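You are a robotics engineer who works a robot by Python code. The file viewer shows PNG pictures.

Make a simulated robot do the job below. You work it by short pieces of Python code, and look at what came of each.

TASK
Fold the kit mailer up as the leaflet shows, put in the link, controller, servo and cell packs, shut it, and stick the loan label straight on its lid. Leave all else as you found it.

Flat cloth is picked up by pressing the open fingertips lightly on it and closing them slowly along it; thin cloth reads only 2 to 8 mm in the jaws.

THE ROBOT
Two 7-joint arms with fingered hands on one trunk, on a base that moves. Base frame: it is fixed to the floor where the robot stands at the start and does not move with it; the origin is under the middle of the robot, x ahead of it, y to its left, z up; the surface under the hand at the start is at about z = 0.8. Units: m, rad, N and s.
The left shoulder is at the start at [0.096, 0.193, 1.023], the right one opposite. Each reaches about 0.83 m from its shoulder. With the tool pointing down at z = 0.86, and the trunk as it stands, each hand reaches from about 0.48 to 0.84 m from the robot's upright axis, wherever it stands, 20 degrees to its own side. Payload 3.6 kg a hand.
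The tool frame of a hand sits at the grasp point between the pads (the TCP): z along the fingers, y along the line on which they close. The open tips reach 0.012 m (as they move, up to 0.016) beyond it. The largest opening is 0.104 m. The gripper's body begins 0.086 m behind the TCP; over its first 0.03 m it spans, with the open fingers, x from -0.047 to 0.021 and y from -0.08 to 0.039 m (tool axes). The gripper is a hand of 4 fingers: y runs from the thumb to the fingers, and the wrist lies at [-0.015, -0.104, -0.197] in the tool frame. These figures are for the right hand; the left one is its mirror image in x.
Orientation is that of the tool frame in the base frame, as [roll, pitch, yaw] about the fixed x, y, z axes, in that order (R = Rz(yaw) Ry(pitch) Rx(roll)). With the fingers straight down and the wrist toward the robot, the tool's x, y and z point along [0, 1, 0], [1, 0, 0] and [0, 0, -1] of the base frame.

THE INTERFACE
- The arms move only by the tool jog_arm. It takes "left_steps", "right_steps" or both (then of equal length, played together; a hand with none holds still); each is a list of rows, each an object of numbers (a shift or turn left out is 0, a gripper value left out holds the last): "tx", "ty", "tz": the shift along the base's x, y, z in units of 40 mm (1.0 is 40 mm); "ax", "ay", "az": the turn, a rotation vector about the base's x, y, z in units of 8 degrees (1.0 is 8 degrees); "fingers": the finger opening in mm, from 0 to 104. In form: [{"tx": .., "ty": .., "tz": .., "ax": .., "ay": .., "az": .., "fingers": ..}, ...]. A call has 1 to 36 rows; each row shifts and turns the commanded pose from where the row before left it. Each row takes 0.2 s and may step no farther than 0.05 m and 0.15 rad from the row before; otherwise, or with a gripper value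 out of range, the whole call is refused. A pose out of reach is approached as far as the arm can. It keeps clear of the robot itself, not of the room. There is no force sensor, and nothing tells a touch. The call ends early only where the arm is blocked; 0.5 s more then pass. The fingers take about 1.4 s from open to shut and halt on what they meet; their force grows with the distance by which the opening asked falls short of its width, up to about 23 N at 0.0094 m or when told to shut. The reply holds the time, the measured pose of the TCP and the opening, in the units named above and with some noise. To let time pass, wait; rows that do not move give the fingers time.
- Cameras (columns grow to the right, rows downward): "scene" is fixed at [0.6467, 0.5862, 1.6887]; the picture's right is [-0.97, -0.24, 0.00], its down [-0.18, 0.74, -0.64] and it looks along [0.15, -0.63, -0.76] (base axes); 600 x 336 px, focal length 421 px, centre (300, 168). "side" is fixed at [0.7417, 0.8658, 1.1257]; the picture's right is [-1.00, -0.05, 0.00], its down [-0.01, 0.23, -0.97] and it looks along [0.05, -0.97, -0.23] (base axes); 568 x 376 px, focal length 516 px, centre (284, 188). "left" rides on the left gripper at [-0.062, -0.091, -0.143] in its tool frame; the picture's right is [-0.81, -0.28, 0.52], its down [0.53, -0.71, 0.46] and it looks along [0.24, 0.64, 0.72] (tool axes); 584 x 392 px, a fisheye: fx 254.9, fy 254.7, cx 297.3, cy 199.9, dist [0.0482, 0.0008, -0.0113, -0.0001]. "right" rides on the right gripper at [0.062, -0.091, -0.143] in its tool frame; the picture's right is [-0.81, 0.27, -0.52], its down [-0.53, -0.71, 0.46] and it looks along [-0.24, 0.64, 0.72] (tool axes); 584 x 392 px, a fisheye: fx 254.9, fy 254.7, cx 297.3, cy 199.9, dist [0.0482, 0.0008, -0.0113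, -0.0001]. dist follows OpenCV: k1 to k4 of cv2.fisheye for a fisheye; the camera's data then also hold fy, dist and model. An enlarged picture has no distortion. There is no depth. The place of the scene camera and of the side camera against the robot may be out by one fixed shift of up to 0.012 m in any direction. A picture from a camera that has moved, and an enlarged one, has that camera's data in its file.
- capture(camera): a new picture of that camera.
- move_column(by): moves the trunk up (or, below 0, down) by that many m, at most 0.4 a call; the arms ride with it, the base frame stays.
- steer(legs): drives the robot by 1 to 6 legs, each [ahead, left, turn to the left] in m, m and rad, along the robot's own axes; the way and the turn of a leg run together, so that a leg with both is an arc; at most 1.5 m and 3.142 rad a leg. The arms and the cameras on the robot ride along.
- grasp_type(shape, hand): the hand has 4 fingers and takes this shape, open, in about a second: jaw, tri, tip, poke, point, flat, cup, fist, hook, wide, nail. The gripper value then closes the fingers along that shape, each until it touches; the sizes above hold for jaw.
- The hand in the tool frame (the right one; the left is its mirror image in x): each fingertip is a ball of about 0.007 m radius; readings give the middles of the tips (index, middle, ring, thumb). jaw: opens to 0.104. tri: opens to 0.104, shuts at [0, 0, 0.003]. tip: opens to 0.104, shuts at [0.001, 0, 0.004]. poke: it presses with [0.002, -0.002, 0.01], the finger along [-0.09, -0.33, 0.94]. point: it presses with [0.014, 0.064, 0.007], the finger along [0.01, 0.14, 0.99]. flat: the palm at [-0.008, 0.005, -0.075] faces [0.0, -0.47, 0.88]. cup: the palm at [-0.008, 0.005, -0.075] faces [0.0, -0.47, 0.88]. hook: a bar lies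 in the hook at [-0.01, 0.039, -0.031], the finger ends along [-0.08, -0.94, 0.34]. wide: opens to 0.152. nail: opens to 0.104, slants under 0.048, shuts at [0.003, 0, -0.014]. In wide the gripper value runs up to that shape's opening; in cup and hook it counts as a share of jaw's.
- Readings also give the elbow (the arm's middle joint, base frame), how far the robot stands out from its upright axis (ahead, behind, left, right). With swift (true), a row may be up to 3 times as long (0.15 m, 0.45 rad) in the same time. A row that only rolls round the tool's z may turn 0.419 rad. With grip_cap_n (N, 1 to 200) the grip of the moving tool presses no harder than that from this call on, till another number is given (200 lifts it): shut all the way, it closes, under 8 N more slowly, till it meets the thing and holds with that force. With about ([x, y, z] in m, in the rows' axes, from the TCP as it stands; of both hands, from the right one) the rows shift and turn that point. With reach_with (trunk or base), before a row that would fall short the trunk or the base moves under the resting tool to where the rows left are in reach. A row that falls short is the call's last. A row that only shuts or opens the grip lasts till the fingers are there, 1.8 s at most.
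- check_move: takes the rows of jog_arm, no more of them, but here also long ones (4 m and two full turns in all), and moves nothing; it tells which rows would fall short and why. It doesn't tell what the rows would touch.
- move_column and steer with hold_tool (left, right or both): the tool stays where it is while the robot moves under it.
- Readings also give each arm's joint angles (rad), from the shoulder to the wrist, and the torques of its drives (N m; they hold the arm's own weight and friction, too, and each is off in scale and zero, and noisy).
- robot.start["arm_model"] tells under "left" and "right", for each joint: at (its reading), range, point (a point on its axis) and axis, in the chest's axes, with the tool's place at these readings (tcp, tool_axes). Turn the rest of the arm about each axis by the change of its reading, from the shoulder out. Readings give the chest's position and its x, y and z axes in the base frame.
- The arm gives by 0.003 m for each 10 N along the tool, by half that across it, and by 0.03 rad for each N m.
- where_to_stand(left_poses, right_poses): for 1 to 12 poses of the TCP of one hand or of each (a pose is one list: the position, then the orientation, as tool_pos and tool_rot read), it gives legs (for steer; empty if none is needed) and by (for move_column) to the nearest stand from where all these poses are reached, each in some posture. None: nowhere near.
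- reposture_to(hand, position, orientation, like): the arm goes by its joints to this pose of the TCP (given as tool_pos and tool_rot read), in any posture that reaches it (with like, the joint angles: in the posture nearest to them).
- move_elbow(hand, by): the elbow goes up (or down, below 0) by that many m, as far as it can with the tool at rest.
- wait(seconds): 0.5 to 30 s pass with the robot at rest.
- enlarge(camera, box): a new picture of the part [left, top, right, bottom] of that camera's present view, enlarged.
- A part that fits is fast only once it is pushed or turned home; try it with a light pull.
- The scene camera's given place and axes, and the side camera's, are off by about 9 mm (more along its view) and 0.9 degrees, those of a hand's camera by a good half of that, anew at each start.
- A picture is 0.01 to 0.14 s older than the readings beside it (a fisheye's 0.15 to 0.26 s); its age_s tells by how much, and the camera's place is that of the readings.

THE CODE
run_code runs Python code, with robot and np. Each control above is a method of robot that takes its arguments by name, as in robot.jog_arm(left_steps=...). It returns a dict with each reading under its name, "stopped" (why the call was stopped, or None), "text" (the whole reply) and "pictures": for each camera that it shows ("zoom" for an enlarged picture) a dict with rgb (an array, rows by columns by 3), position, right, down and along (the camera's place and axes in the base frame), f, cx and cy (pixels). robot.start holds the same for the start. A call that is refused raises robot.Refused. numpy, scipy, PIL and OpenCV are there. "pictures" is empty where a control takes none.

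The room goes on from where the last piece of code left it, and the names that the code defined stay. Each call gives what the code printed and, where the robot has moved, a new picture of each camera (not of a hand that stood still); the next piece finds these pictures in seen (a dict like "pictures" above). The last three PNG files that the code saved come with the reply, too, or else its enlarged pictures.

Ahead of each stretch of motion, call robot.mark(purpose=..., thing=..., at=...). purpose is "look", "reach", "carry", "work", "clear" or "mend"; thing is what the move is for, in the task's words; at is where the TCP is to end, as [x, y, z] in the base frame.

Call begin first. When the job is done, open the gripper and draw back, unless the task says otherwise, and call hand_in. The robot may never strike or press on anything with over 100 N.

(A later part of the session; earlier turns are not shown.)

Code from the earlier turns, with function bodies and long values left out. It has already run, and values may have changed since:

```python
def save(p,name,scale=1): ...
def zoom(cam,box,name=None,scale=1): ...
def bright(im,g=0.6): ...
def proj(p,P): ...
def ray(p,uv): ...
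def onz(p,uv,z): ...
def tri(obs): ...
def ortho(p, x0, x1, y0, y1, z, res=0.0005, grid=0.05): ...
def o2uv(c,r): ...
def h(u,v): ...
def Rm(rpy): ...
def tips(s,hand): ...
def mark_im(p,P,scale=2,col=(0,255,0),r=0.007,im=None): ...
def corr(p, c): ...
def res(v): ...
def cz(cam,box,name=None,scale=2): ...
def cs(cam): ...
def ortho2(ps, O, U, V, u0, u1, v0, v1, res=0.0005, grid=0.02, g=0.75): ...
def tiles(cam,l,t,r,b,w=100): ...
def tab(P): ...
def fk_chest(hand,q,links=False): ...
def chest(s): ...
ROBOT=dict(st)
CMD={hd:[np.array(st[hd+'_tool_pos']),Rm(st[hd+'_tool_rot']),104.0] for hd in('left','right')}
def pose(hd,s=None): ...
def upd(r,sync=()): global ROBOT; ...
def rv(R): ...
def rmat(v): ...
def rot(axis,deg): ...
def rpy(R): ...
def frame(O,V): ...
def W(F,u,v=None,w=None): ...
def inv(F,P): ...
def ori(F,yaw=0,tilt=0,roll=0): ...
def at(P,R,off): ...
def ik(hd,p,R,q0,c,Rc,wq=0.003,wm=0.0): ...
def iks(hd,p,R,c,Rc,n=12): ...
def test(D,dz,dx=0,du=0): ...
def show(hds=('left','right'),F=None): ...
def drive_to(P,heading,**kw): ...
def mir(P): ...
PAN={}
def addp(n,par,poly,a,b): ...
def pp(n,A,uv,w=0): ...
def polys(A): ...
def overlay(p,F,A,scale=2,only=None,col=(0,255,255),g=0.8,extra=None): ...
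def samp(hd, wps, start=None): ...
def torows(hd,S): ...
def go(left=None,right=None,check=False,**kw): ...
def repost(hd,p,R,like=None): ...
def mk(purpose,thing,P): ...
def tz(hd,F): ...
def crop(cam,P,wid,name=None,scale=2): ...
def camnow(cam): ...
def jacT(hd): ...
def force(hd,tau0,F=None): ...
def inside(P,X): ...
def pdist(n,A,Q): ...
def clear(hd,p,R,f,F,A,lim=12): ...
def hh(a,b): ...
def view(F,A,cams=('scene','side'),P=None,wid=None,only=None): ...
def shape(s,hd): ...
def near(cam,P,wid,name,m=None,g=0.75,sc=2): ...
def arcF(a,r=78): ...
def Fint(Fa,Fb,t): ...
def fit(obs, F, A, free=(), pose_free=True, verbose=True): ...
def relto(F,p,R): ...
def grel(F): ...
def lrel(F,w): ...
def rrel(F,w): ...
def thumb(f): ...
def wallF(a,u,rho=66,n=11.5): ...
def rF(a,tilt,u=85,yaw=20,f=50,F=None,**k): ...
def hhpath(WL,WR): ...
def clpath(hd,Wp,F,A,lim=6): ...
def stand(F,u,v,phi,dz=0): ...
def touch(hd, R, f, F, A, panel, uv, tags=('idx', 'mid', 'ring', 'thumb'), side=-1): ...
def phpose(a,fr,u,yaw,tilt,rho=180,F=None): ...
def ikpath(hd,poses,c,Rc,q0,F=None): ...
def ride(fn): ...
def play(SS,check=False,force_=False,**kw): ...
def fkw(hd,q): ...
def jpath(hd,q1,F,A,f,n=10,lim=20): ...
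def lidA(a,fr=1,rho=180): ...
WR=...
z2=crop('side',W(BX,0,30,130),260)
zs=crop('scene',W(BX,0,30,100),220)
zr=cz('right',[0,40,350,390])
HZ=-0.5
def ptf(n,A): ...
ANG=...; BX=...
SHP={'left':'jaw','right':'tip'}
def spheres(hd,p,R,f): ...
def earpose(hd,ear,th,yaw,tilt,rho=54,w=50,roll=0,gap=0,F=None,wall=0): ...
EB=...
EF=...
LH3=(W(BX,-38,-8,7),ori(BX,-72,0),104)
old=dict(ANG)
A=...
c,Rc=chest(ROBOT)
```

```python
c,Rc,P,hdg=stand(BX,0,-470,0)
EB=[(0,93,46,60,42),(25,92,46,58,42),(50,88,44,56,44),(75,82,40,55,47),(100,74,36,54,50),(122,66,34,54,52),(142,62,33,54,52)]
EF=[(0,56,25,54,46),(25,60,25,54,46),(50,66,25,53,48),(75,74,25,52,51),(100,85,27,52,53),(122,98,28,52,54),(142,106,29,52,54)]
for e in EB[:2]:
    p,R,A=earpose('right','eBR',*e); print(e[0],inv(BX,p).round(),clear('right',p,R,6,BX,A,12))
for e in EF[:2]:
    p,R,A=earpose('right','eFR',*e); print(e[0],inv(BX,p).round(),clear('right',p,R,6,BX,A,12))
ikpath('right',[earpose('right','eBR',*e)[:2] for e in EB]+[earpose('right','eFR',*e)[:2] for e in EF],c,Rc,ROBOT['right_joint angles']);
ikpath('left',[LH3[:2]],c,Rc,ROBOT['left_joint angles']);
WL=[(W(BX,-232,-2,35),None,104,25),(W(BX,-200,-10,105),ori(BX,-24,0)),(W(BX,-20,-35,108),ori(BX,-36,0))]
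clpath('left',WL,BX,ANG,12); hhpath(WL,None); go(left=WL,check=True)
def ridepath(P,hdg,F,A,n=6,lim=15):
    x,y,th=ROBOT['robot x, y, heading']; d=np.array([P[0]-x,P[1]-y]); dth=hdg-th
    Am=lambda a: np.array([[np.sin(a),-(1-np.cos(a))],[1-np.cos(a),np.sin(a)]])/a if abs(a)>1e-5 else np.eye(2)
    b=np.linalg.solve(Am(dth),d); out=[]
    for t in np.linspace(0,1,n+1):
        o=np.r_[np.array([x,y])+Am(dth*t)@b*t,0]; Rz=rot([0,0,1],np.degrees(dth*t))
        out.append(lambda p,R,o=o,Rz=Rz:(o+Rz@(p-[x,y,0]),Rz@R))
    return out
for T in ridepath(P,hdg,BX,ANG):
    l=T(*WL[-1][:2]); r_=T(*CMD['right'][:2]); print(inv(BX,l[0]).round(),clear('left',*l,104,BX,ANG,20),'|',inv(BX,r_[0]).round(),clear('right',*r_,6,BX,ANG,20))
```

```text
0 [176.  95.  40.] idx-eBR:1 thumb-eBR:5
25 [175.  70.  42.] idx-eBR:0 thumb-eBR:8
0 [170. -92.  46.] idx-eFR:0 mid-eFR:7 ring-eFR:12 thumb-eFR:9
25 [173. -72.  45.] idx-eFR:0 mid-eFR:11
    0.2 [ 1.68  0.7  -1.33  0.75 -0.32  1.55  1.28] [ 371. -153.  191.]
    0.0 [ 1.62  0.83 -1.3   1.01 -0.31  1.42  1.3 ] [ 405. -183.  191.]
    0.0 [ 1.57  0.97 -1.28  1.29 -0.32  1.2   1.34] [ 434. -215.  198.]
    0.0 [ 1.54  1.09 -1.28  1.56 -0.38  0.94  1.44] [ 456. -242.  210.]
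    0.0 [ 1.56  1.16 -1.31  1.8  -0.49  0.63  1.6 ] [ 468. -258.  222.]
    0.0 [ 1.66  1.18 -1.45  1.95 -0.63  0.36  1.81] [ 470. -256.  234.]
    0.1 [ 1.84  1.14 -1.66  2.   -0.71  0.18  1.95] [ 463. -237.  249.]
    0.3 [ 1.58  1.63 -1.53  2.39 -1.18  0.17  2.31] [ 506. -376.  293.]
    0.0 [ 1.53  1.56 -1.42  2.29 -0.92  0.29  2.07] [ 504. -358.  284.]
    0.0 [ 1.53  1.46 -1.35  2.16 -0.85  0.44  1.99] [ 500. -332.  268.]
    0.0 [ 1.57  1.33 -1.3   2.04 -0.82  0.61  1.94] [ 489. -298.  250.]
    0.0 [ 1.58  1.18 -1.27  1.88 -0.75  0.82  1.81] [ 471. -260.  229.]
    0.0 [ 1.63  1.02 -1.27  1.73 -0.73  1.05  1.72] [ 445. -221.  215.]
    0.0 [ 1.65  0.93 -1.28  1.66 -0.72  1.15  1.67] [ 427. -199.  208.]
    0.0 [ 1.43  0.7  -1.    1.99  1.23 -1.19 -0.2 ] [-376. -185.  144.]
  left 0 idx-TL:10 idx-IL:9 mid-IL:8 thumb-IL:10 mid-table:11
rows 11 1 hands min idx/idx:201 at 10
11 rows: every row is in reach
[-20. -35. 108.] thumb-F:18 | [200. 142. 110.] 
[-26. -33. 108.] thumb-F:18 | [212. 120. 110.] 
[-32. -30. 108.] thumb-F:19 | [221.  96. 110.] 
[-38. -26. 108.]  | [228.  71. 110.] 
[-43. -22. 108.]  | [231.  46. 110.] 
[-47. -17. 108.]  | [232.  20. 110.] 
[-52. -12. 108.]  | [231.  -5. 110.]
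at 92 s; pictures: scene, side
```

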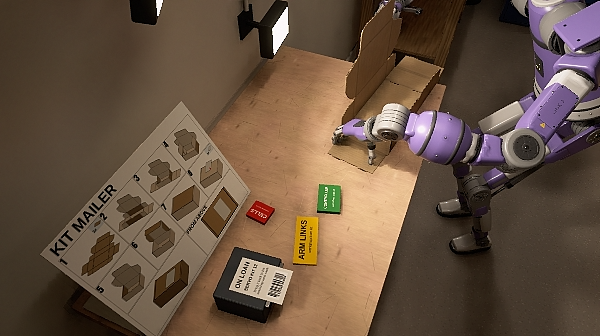

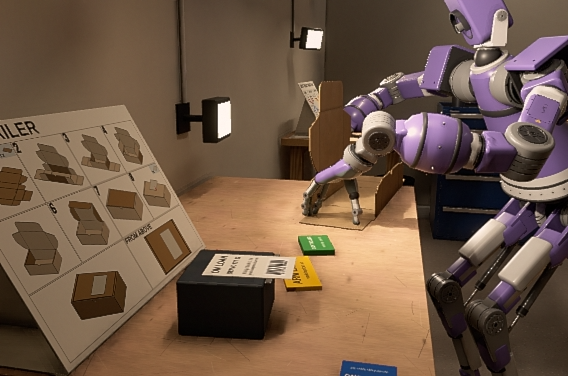

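```python
mk('reach','kit mailer ears',W(BX,231,-5,110))
go(left=WL)
r=ride(lambda:drive_to(P,hdg)); print(r['robot x, y, heading'],P,hdg,r['stopped'])
shape('tip','right'); show(F=BX)
z2=crop('side',W(BX,0,30,100),260); save(overlay(z2,BX,ANG),'a.png')
```

```text
[0.1679, -0.3204, -0.325] [ 0.16778031 -0.31866746  0.        ] -0.32216840331421726 None
left pos [-46.3 -11.6 105.9] err [ 0.7 -0.1 -3.5] rerr [ 0. -0. -0.] grip 0.0994 q [ 1.58  0.71 -0.86  2.04  1.42 -1.39 -0.15] elb [-375. -164.  180.]
right pos [236.6  -6.4 110.2] err [-0.4 -0.8 -0.3] rerr [0.1 0.2 0.2] grip 0.093 q [ 0.83  1.5  -0.78  1.88  0.44  0.8   0.76] elb [ 504. -360.  261.]
at 99 s; pictures: scene, right, left, side, a.png
```

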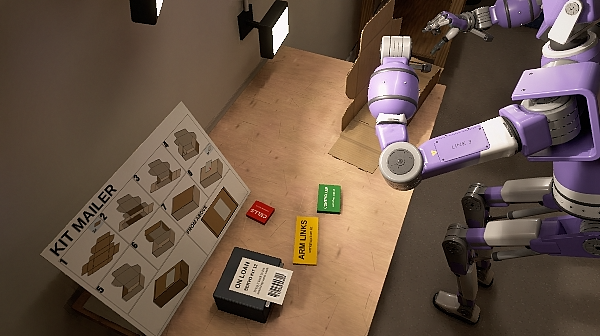

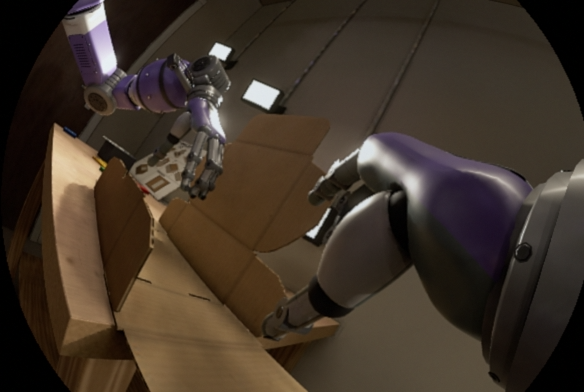

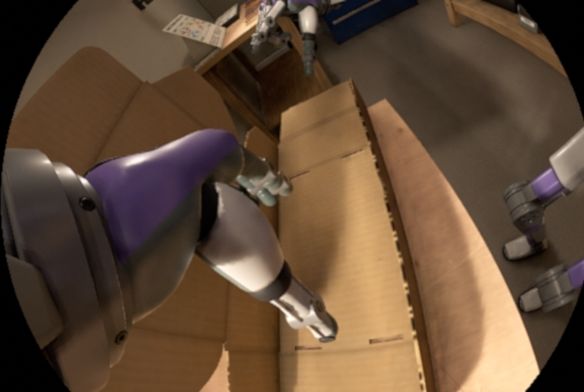

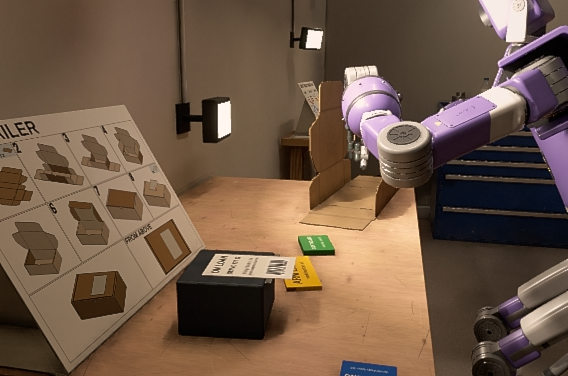

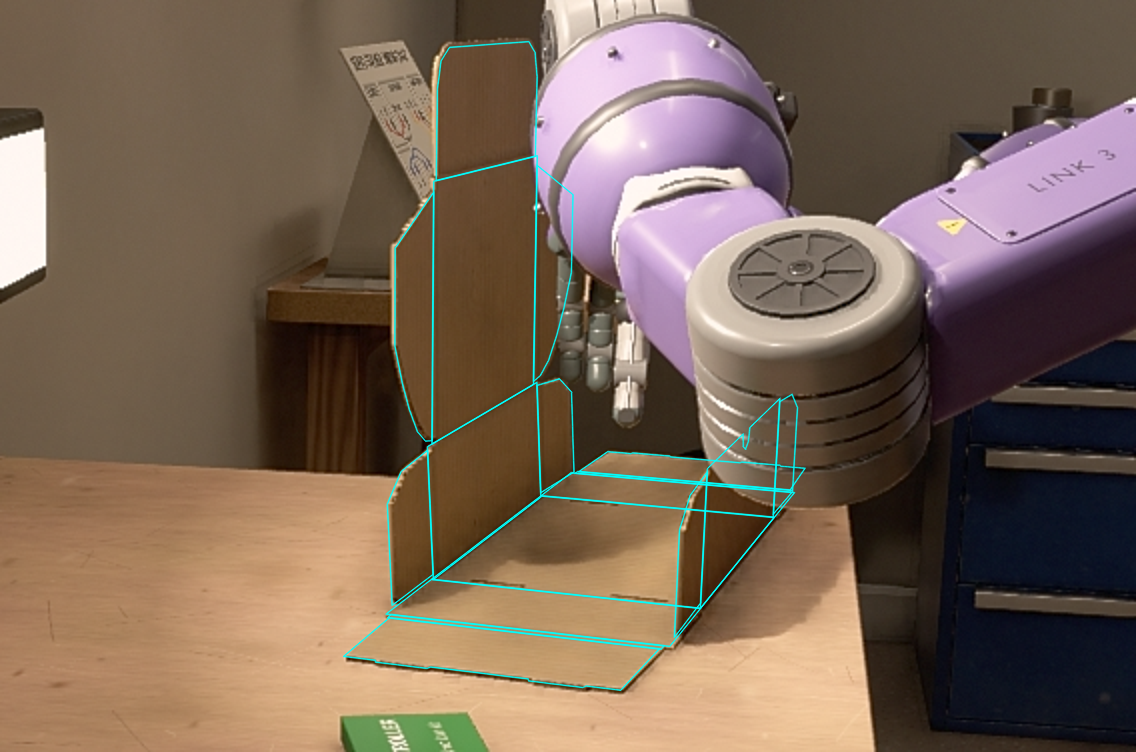

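```python
def ep(hd,ear,e,**k): return earpose(hd,ear,*e,**k)[:2]
WL=[(W(BX,-38,-8,28),LH3[1],104,20),LH3+(8,)]
p,R=ep('right','eBR',EB[0],gap=10)
WR=[(W(BX,228,50,70),ori(BX,76,50),30,22),(W(BX,212,100,46),ori(BX,90,46),6,22),(p,R,6,22)]
clpath('right',WR,BX,ANG); clpath('left',WL,BX,ANG); hhpath(WL,WR)
WF=[ep('right','eBR',e)+(None,12) for e in EB]
go(left=WL,right=WR+WF,check=True)
mk('reach','kit mailer back right ear',p)
go(left=WL,right=WR); show(F=BX); print(ROBOT['right_fingertips'],tz('right',BX))
mk('work','kit mailer back right ear',WF[-1][0])
go(right=WF[:4]); show(F=BX)
A=dict(ANG,eBR=75); zl=crop('left',W(BX,130,30,40),150); save(overlay(zl,BX,A),'a.png')
```

```text
left 6 idx-base:3 mid-base:2 thumb-base:3 mid-table:4
  left 7 idx-base:-4 mid-base:-5 ring-base:-1 thumb-base:-4 mid-table:-3
rows 8 9 hands min mid/idx:157 at 8
24 rows: every row is in reach
left pos [-37.6  -8.   11.4] err [ 0.4 -0.   4.4] rerr [ 1.2 -1.8 -0. ] grip 0.1037 q [ 1.38  0.71 -0.93  2.    1.23 -1.19 -0.23] elb [-374. -191.  136.]
right pos [175.  102.2  39. ] err [-1.  -3.3 -0.6] rerr [-0.   0.2  0. ] grip 0.0073 q [ 1.63  0.59 -1.07  0.61 -0.54  1.64  1.33] elb [ 347. -144.  177.]
[[0.0011, 0.0098, 0.0047], [-0.0088, -0.0038, -0.0468], [-0.0249, -0.0068, -0.055], [0.0002, -0.0109, 0.003]] [[164.9 100.5  42.8]
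 [210.8 112.9  68.7]
 [218.  129.4  72.2]
 [180.4 102.2  29.1]]
left pos [-37.2  -6.5  11.8] err [0.8 1.5 4.8] rerr [ 0.9 -1.3 -0. ] grip 0.1038 q [ 1.39  0.7  -0.94  1.99  1.23 -1.2  -0.22] elb [-373. -190.  137.]
right pos [148.   30.7  48.8] err [-1.2 -1.6 -1. ] rerr [-0.1  0.2  0.1] grip 0.0073 q [ 1.38  1.04 -1.03  1.56 -0.53  0.98  1.54] elb [ 452. -252.  185.]
at 106 s; pictures: scene, right, left, side, a.png
```

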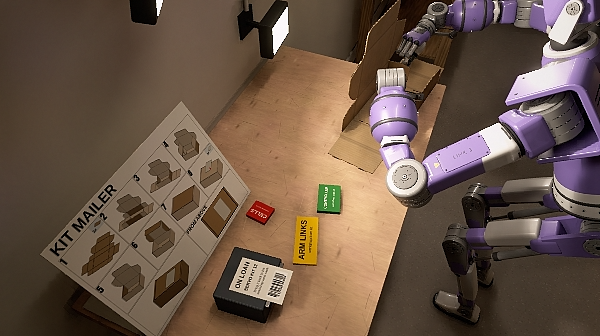

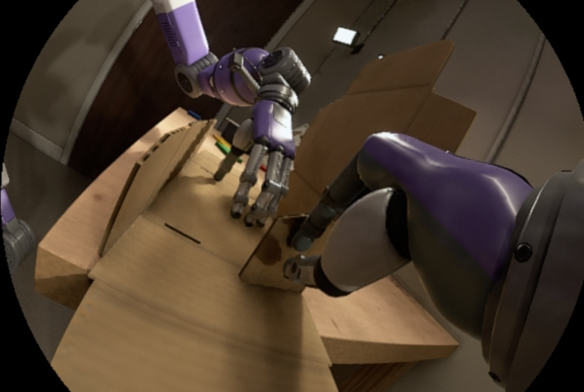

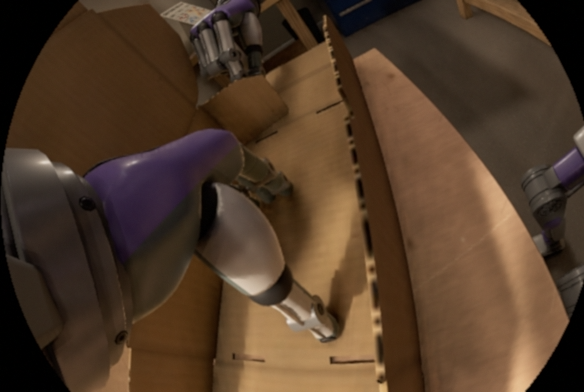

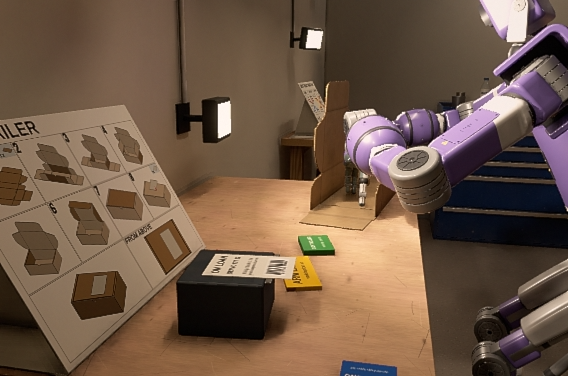

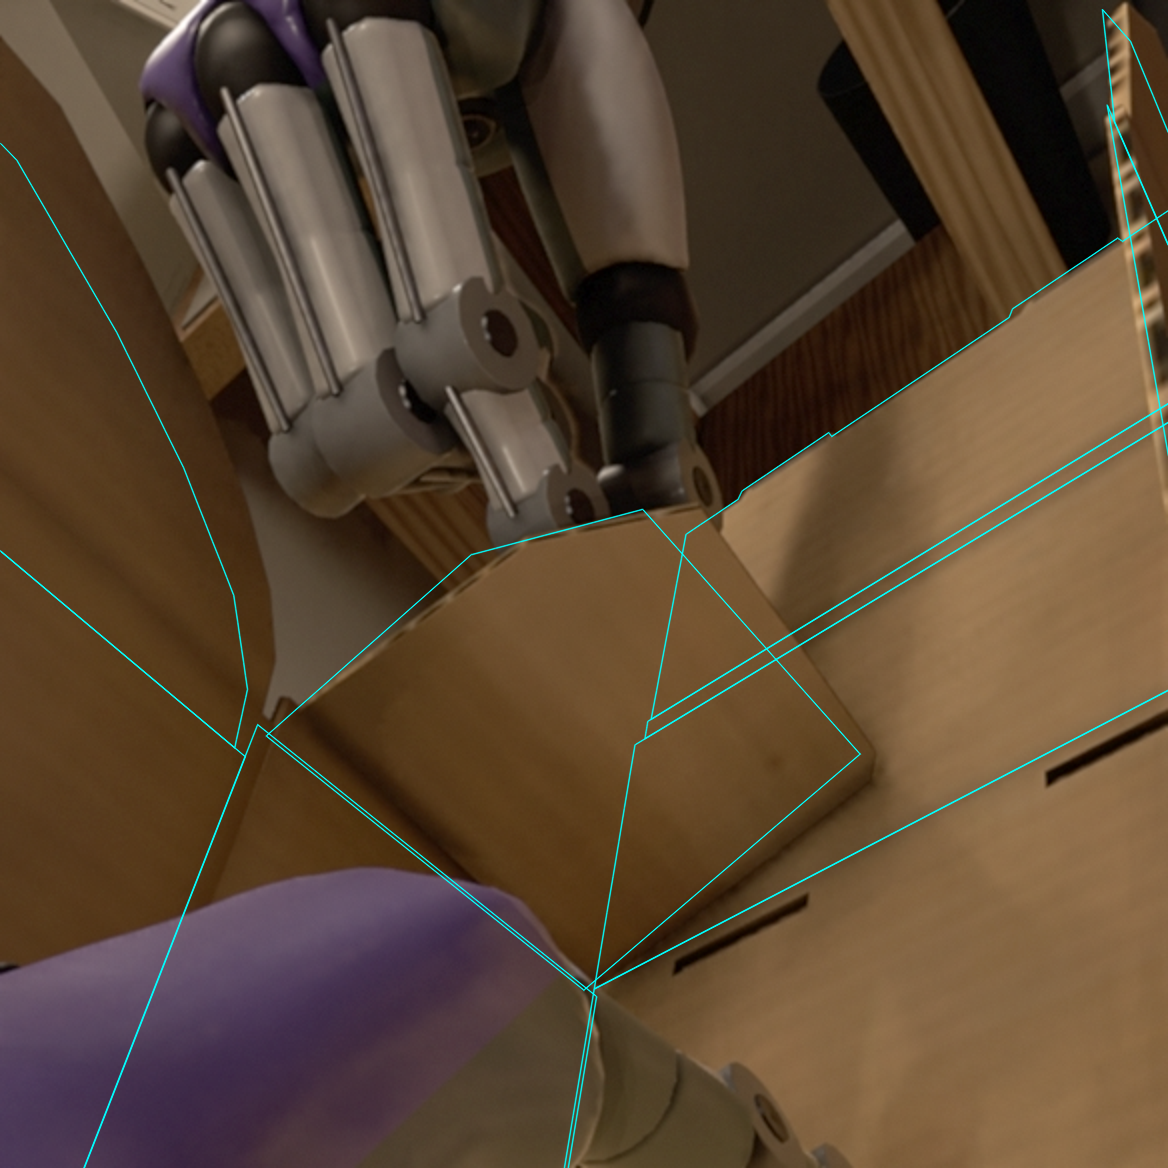

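```python
go(right=WF[4:]); show(F=BX)
A=dict(ANG,eBR=142); zl=crop('left',W(BX,110,30,40),150); save(overlay(zl,BX,A),'a.png',0.7)
WB=[ep('right','eBR',e)+(None,20) for e in [EB[5],EB[4]]]+[(W(BX,150,10,52),ori(BX,70,32),None,25)]
mk('clear','kit mailer back right ear',WB[-1][0])
go(right=WB)
A=dict(ANG,eBR=95); zl=crop('left',W(BX,110,30,40),150); save(overlay(zl,BX,A),'b.png',0.7)
zr=crop('right',W(BX,110,40,40),200); save(overlay(zr,BX,A),'c.png',0.7)
```

```text
left pos [-35.7  -5.6  11.2] err [2.3 2.4 4.2] rerr [ 0.9 -1.3  0.1] grip 0.0977 q [ 1.39  0.7  -0.94  1.99  1.22 -1.2  -0.22] elb [-372. -192.  137.]
right pos [83.3 29.7 55.5] err [-1.8 -3.   0.7] rerr [ 0.2  0.4 -0.1] grip 0.0082 q [ 1.63  1.12 -1.41  2.   -1.03  0.25  2.22] elb [ 466. -248.  222.]
at 110 s; pictures: scene, right, side, a.png, b.png, c.png
```

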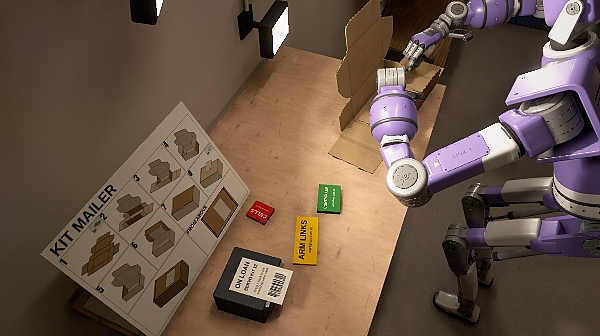

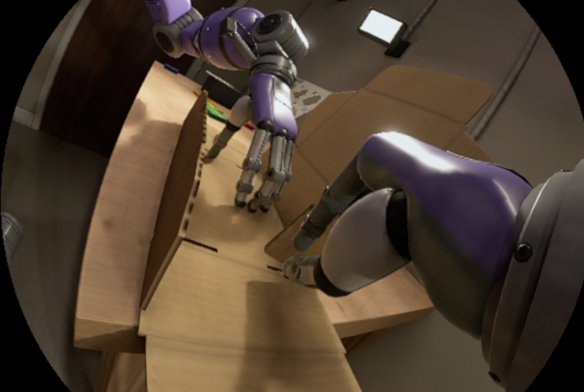

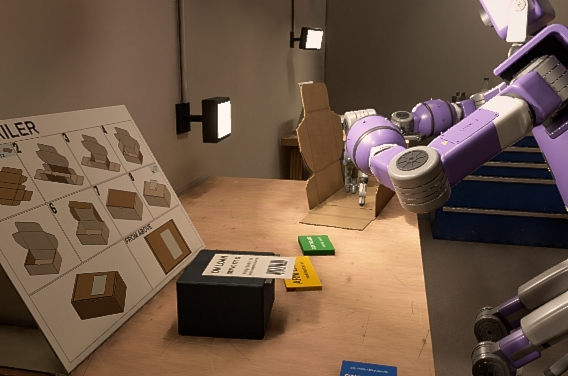

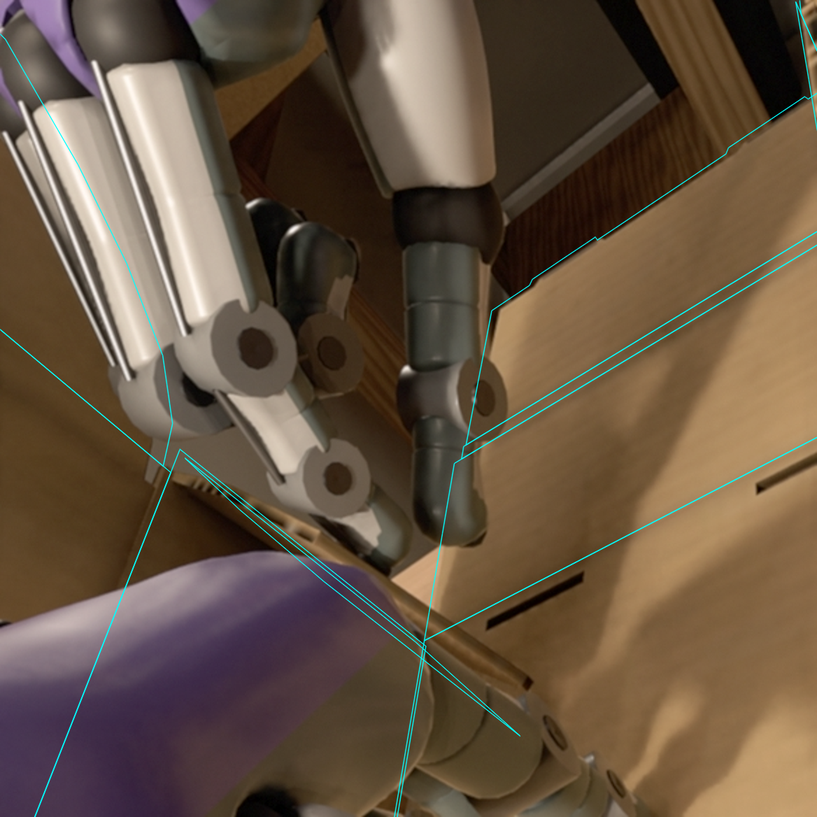

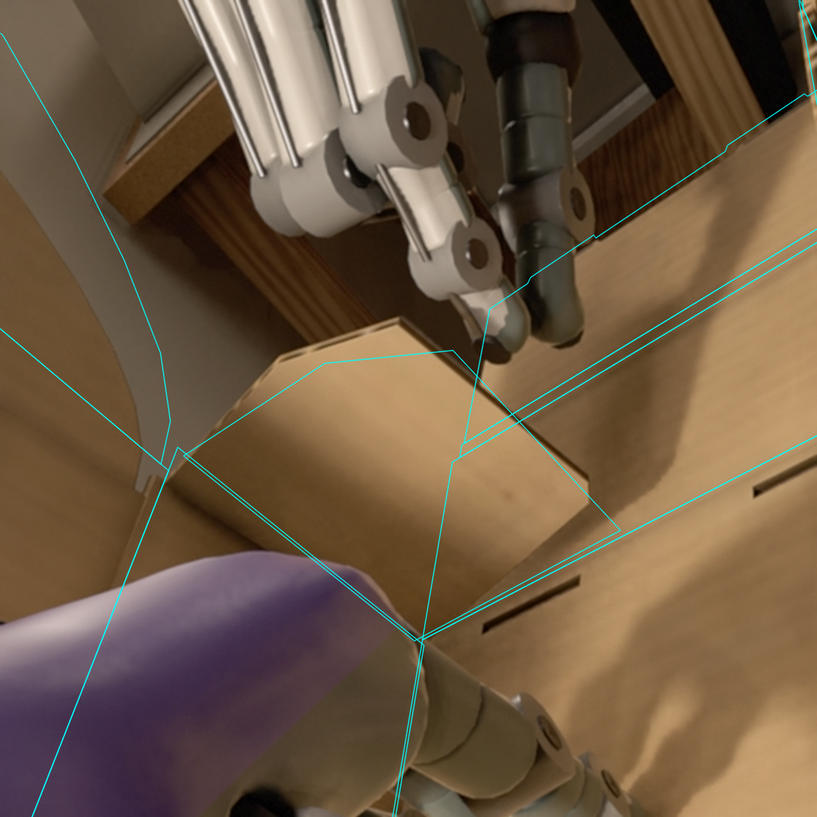

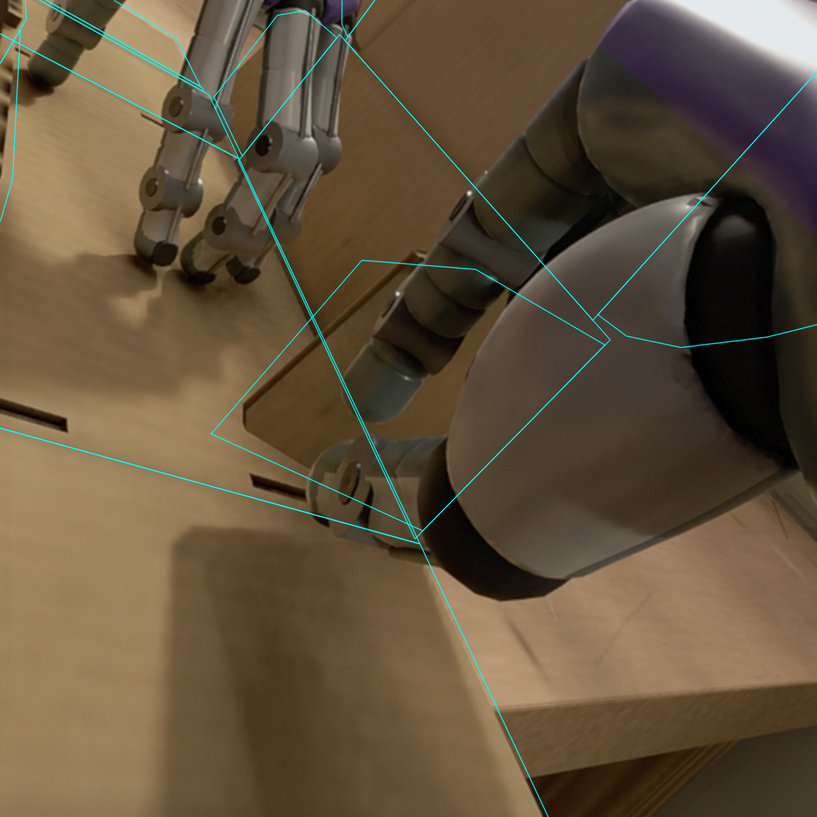

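```python
z2=crop('side',W(BX,0,60,130),260)
k=2/1.4
BX,ANG=fit([(zl,'eBR',(188,136),(400*k,322*k)),(zl,'eBR',(163,149),(280*k,360*k)),(zl,'B',(116,154),(152*k,478*k)),(zl,'eBR',(188,83),(587*k,484*k))],BX,dict(ANG,B=74,eBR=90),['B','eBR'],pose_free=False)
save(overlay(z2,BX,ANG),'a.png')
EF=[(0,50,38,54,30),(25,56,38,54,30),(50,62,40,54,30),(75,70,42,54,30),(100,80,44,54,28),(122,88,46,54,26),(144,92,46,54,26)]
for e in EF:
    p,R,A=earpose('right','eFR',*e); print(e[0],inv(BX,p).round(),clear('right',p,R,6,BX,A,14),'|',hh(CMD['left'],(p,R,6)))
```

```text
fit [ 0.   0.   0.  78.5 90.5] res mm [-0.5  0.4 -0.6 -0.4  0.7 -1.9 -0.4 -0.4] table [-175.4  141.5    2.5] -9.5
0 [170. -93.  30.] idx-eFR:0 mid-eFR:1 ring-eFR:1 thumb-eFR:9 | idx/idx:154
25 [173. -70.  29.] idx-eFR:0 mid-eFR:5 ring-eFR:6 thumb-eFR:12 thumb-SR:12 | idx/idx:146
50 [166. -48.  29.] idx-eFR:-0 mid-eFR:10 ring-eFR:14 thumb-SR:12 | idx/idx:131
75 [149. -30.  29.] idx-eFR:0 mid-eFR:14 thumb-SR:12 | idx/idx:111
100 [126. -20.  27.] thumb-base:14 idx-eFR:0 thumb-eFR:14 ring-eBR:9 thumb-SR:10 thumb-table:12 | idx/idx:86
122 [103. -21.  25.] thumb-base:7 idx-eFR:0 thumb-eFR:12 ring-eBR:0 thumb-SR:10 thumb-table:10 | idx/idx:66
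144 [ 82. -32.  25.] thumb-base:7 idx-eFR:-0 thumb-eFR:9 ring-eBR:10 thumb-table:10 | idx/idx:51
at 110 s; pictures: a.png
```

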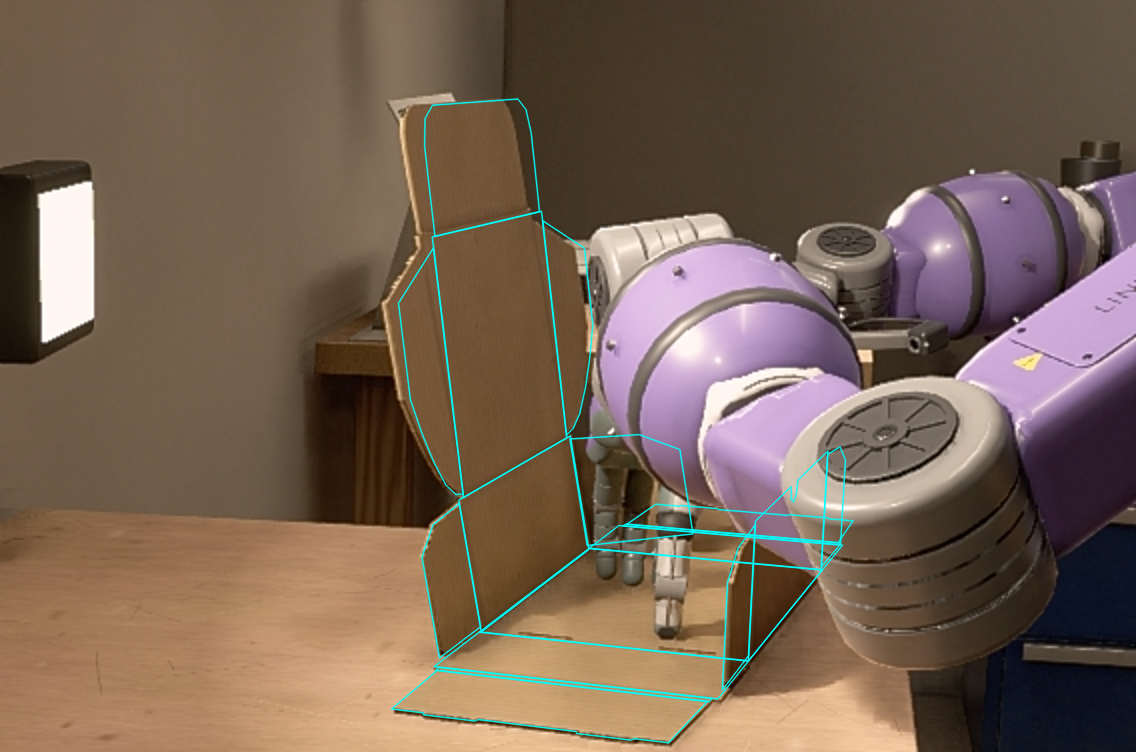

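```python
ANG.update(B=77.5,lid=1)
p,R=ep('right','eFR',EF[0],gap=10)
WR=[(W(BX,212,-45,42),ori(BX,62,36),None,30),(W(BX,205,-100,33),ori(BX,54,38),None,25),(p,R,6,20)]
clpath('right',WR,BX,ANG,10)
WF=[ep('right','eFR',e)+(None,12) for e in EF]
WB=[ep('right','eFR',e)+(None,22) for e in [EF[5],EF[4]]]+[(W(BX,150,-14,36),ori(BX,80,42),None,25)]
go(right=WR+WF+WB,check=True)
```

```text
right 4 idx-eFR:1
  right 5 idx-eFR:9
  right 6 idx-eFR:9
  right 7 idx-eFR:10 mid-eFR:7 ring-eFR:3
29 rows: every row is in reach
at 110 s; pictures: scene, side
```

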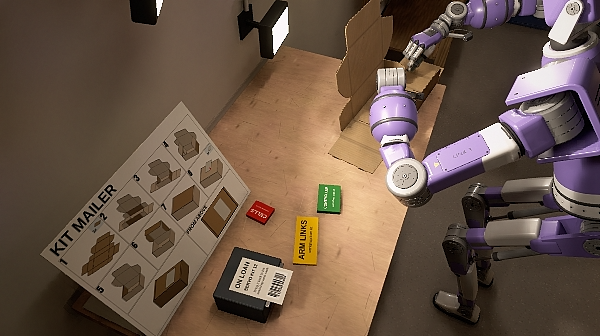

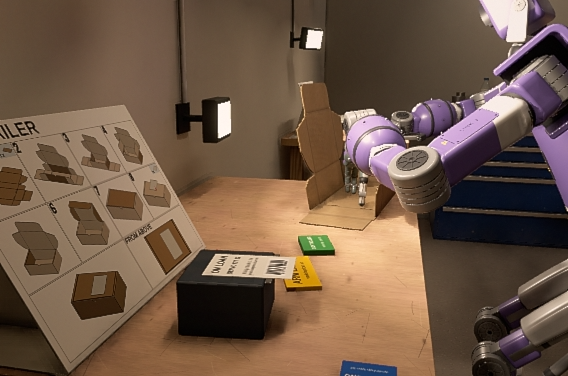

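```python
p,R=ep('right','eFR',EF[0],gap=16)
WR=[(W(BX,222,-50,42),ori(BX,62,36),None,30),(W(BX,216,-108,33),ori(BX,54,38),None,25),(p,R,6,24)]
clpath('right',WR,BX,ANG,8)
mk('reach','kit mailer front right ear',p); go(right=WR)
mk('work','kit mailer front right ear',WF[-1][0]); go(right=WF); show(F=BX)
A=dict(ANG,eFR=142); zl=crop('left',W(BX,100,-40,30),150); save(overlay(zl,BX,A),'a.png',0.7)
mk('clear','kit mailer front right ear',WB[-1][0]); go(right=WB)
A=dict(ANG,eFR=92); zl=crop('left',W(BX,110,-10,40),190); save(overlay(zl,BX,A),'b.png')
```

```text
right 8 ring-eFR:7
left pos [-34.1  -6.2  11.6] err [3.9 1.8 4.6] rerr [ 0.8 -1.5 -0. ] grip 0.0942 q [ 1.39  0.7  -0.94  1.99  1.22 -1.2  -0.22] elb [-372. -192.  137.]
right pos [ 82.5 -32.   25.5] err [ 0.4 -0.3  0.1] rerr [0.1 0.2 0.2] grip 0.0071 q [ 1.49  1.01 -1.38  1.67 -0.28  0.92  1.25] elb [ 446. -235.  189.]
at 118 s; pictures: scene, right, side, a.png, b.png
```

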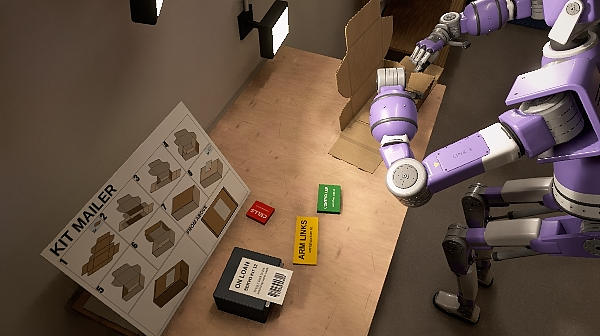

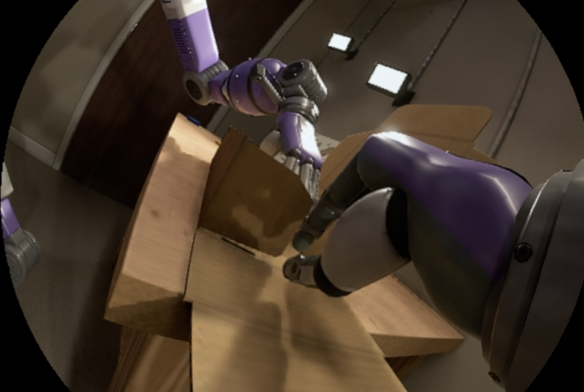

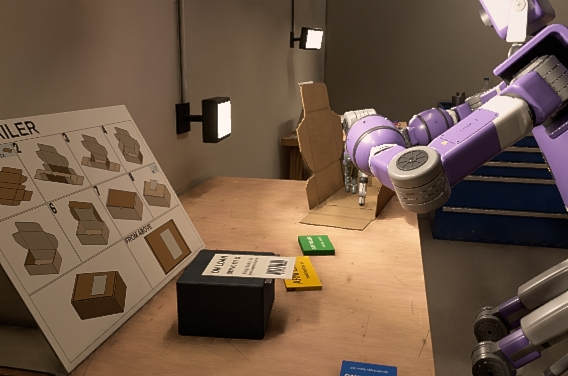

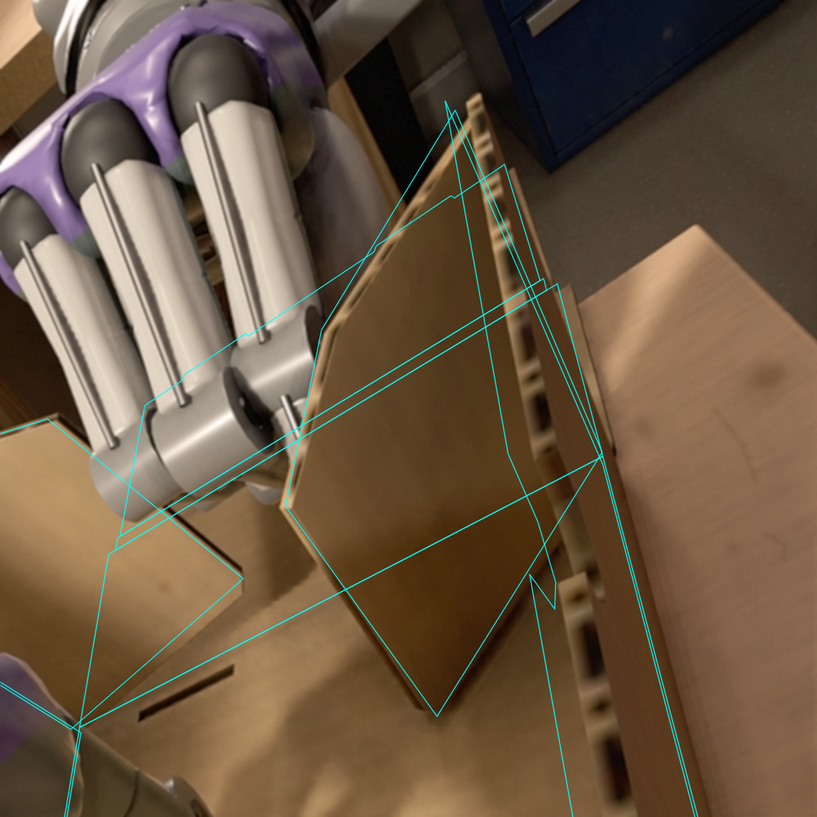

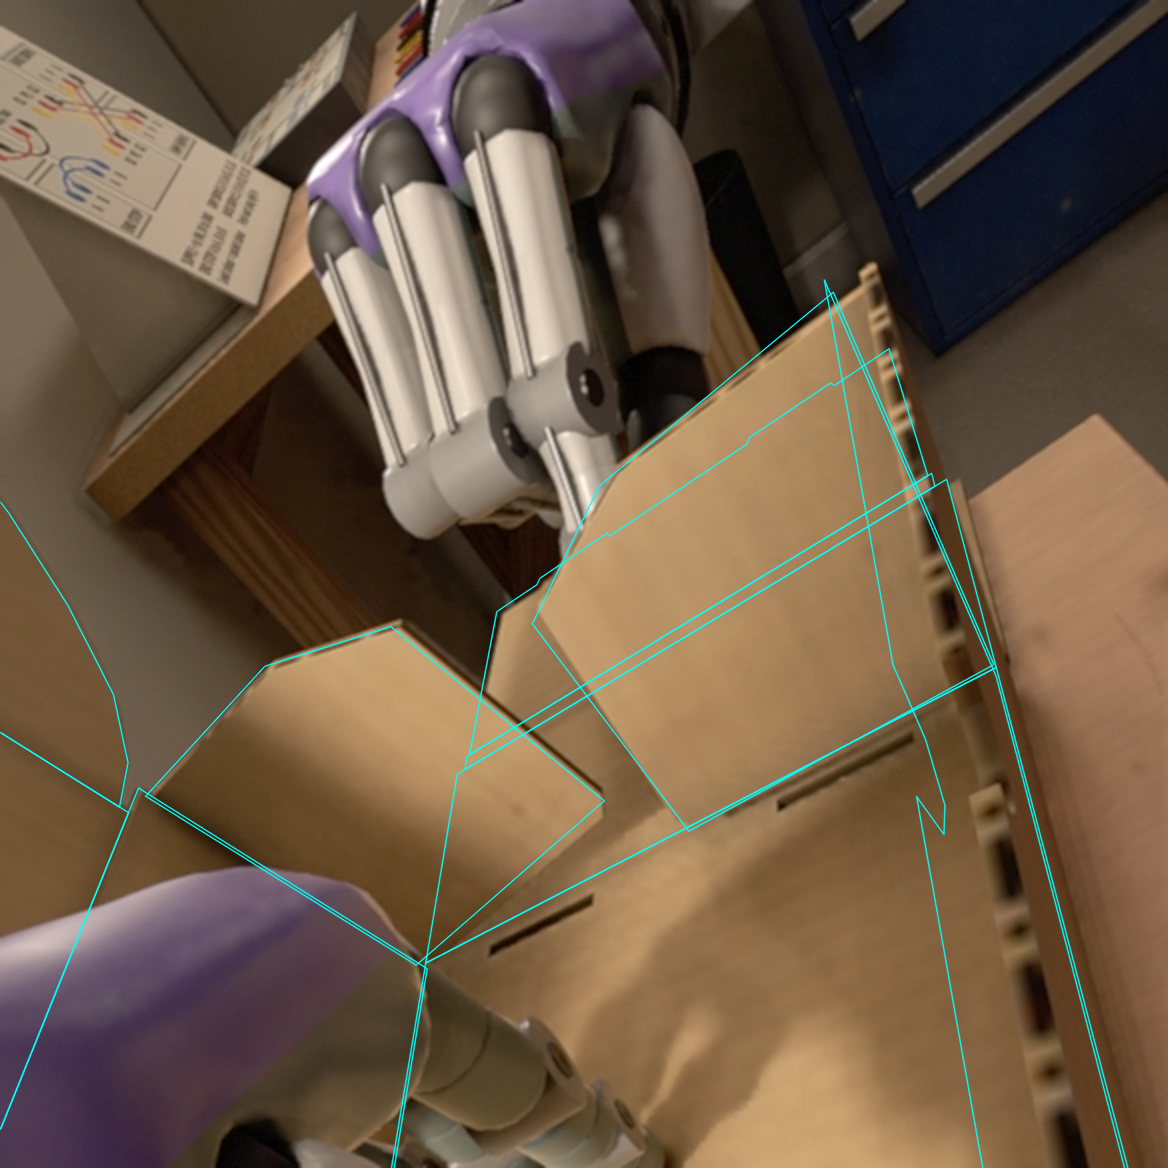

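```python
ANG.update(F=89,eFR=90,eBR=90)
mk('reach','kit mailer back left ear',W(BX,-176,112,40))
WR=[(W(BX,165,-10,75),ori(BX,78,30),None,30),(W(BX,150,-8,118),ori(BX,72,10),None,30)]
WL=[(W(BX,-38,-8,60),None,104,28),(W(BX,-80,-8,108),None,104),(W(BX,-200,-5,110),ori(BX,-72,22),104)]
clpath('right',WR,BX,ANG,8); clpath('left',WL,BX,ANG,8); hhpath(WL,WR)
go(left=WL,right=WR)
shape('jaw','right'); shape('tip','left'); SHP.update(right='jaw',left='tip')
RH3=(W(BX,33,-8,7),ori(BX,72,0),104)
EB=[(0,92,47,60,34),(25,92,47,58,34),(50,88,46,56,32),(75,84,45,55,30),(100,80,45,54,28),(122,76,45,54,27),(143,72,45,54,27)]
p,R=ep('left','eBL',EB[0],gap=12)
WL=[(W(BX,-230,50,70),ori(BX,-80,40),30,24),(W(BX,-218,106,40),ori(BX,-90,46),6,22),(p,R,6,22)]
WR=[(W(BX,33,-8,108),RH3[1],104),(W(BX,33,-8,28),RH3[1],104,28),RH3+(8,)]
clpath('right',WR,BX,ANG,8); clpath('left',WL,BX,ANG,8); hhpath(WL,WR)
for e in EB:
    p_,R_,A=earpose('left','eBL',*e); print(e[0],inv(BX,p_).round(),clear('left',p_,R_,6,BX,A,12),'|',hh((p_,R_,6),RH3))
WF=[ep('left','eBL',e)+(None,12) for e in EB]
go(left=WL+WF,right=WR,check=True)
```

```text
rows 8 5 hands min idx/idx:115 at 0
  right 8 idx-base:3 mid-base:2 ring-base:6 thumb-base:3 mid-table:4
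  right 9 idx-base:-4 mid-base:-5 ring-base:-1 thumb-base:-4 mid-table:-3
rows 10 10 hands min idx/ring:156 at 9
0 [-176.  104.   28.] idx-eBL:-1 thumb-eBL:11 | idx/ring:151
25 [-177.   78.   34.] idx-eBL:-0 | idx/mid:142
50 [-166.   54.   37.] idx-eBL:0 | idx/mid:124
75 [-149.   37.   39.] idx-eBL:-0 | idx/mid:104
100 [-126.   28.   39.] idx-eBL:0 | idx/mid:80
122 [-103.   29.   38.] idx-eBL:0 ring-eBL:9 thumb-eBL:11 | idx/mid:58
143 [-83.  38.  36.] idx-eBL:0 mid-eBL:11 ring-eBL:3 thumb-eBL:8 | idx/mid:41
27 rows: every row is in reach
at 123 s; pictures: scene, right, left, side
```

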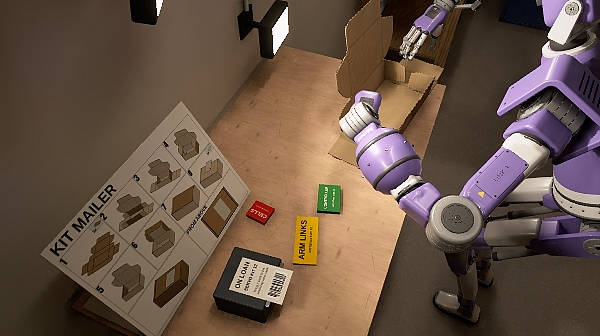

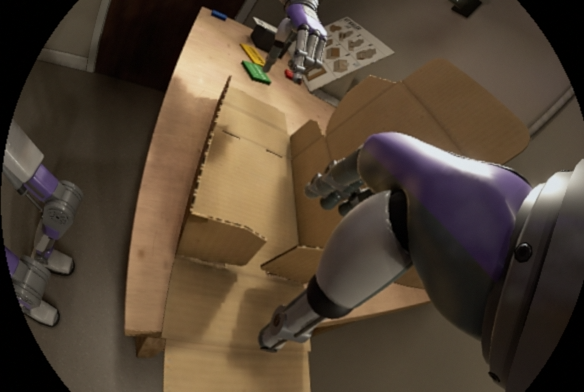

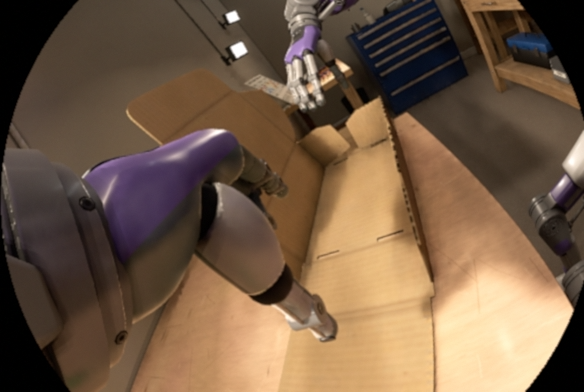

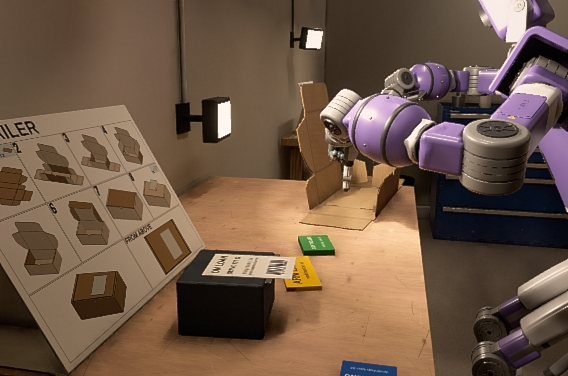

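```python
zr=crop('right',W(BX,0,-20,30),230); save(overlay(zr,BX,ANG),'a.png')
z2=crop('side',W(BX,-100,0,40),150); save(overlay(z2,BX,ANG),'b.png')
```

```text
at 123 s; pictures: a.png, b.png
```

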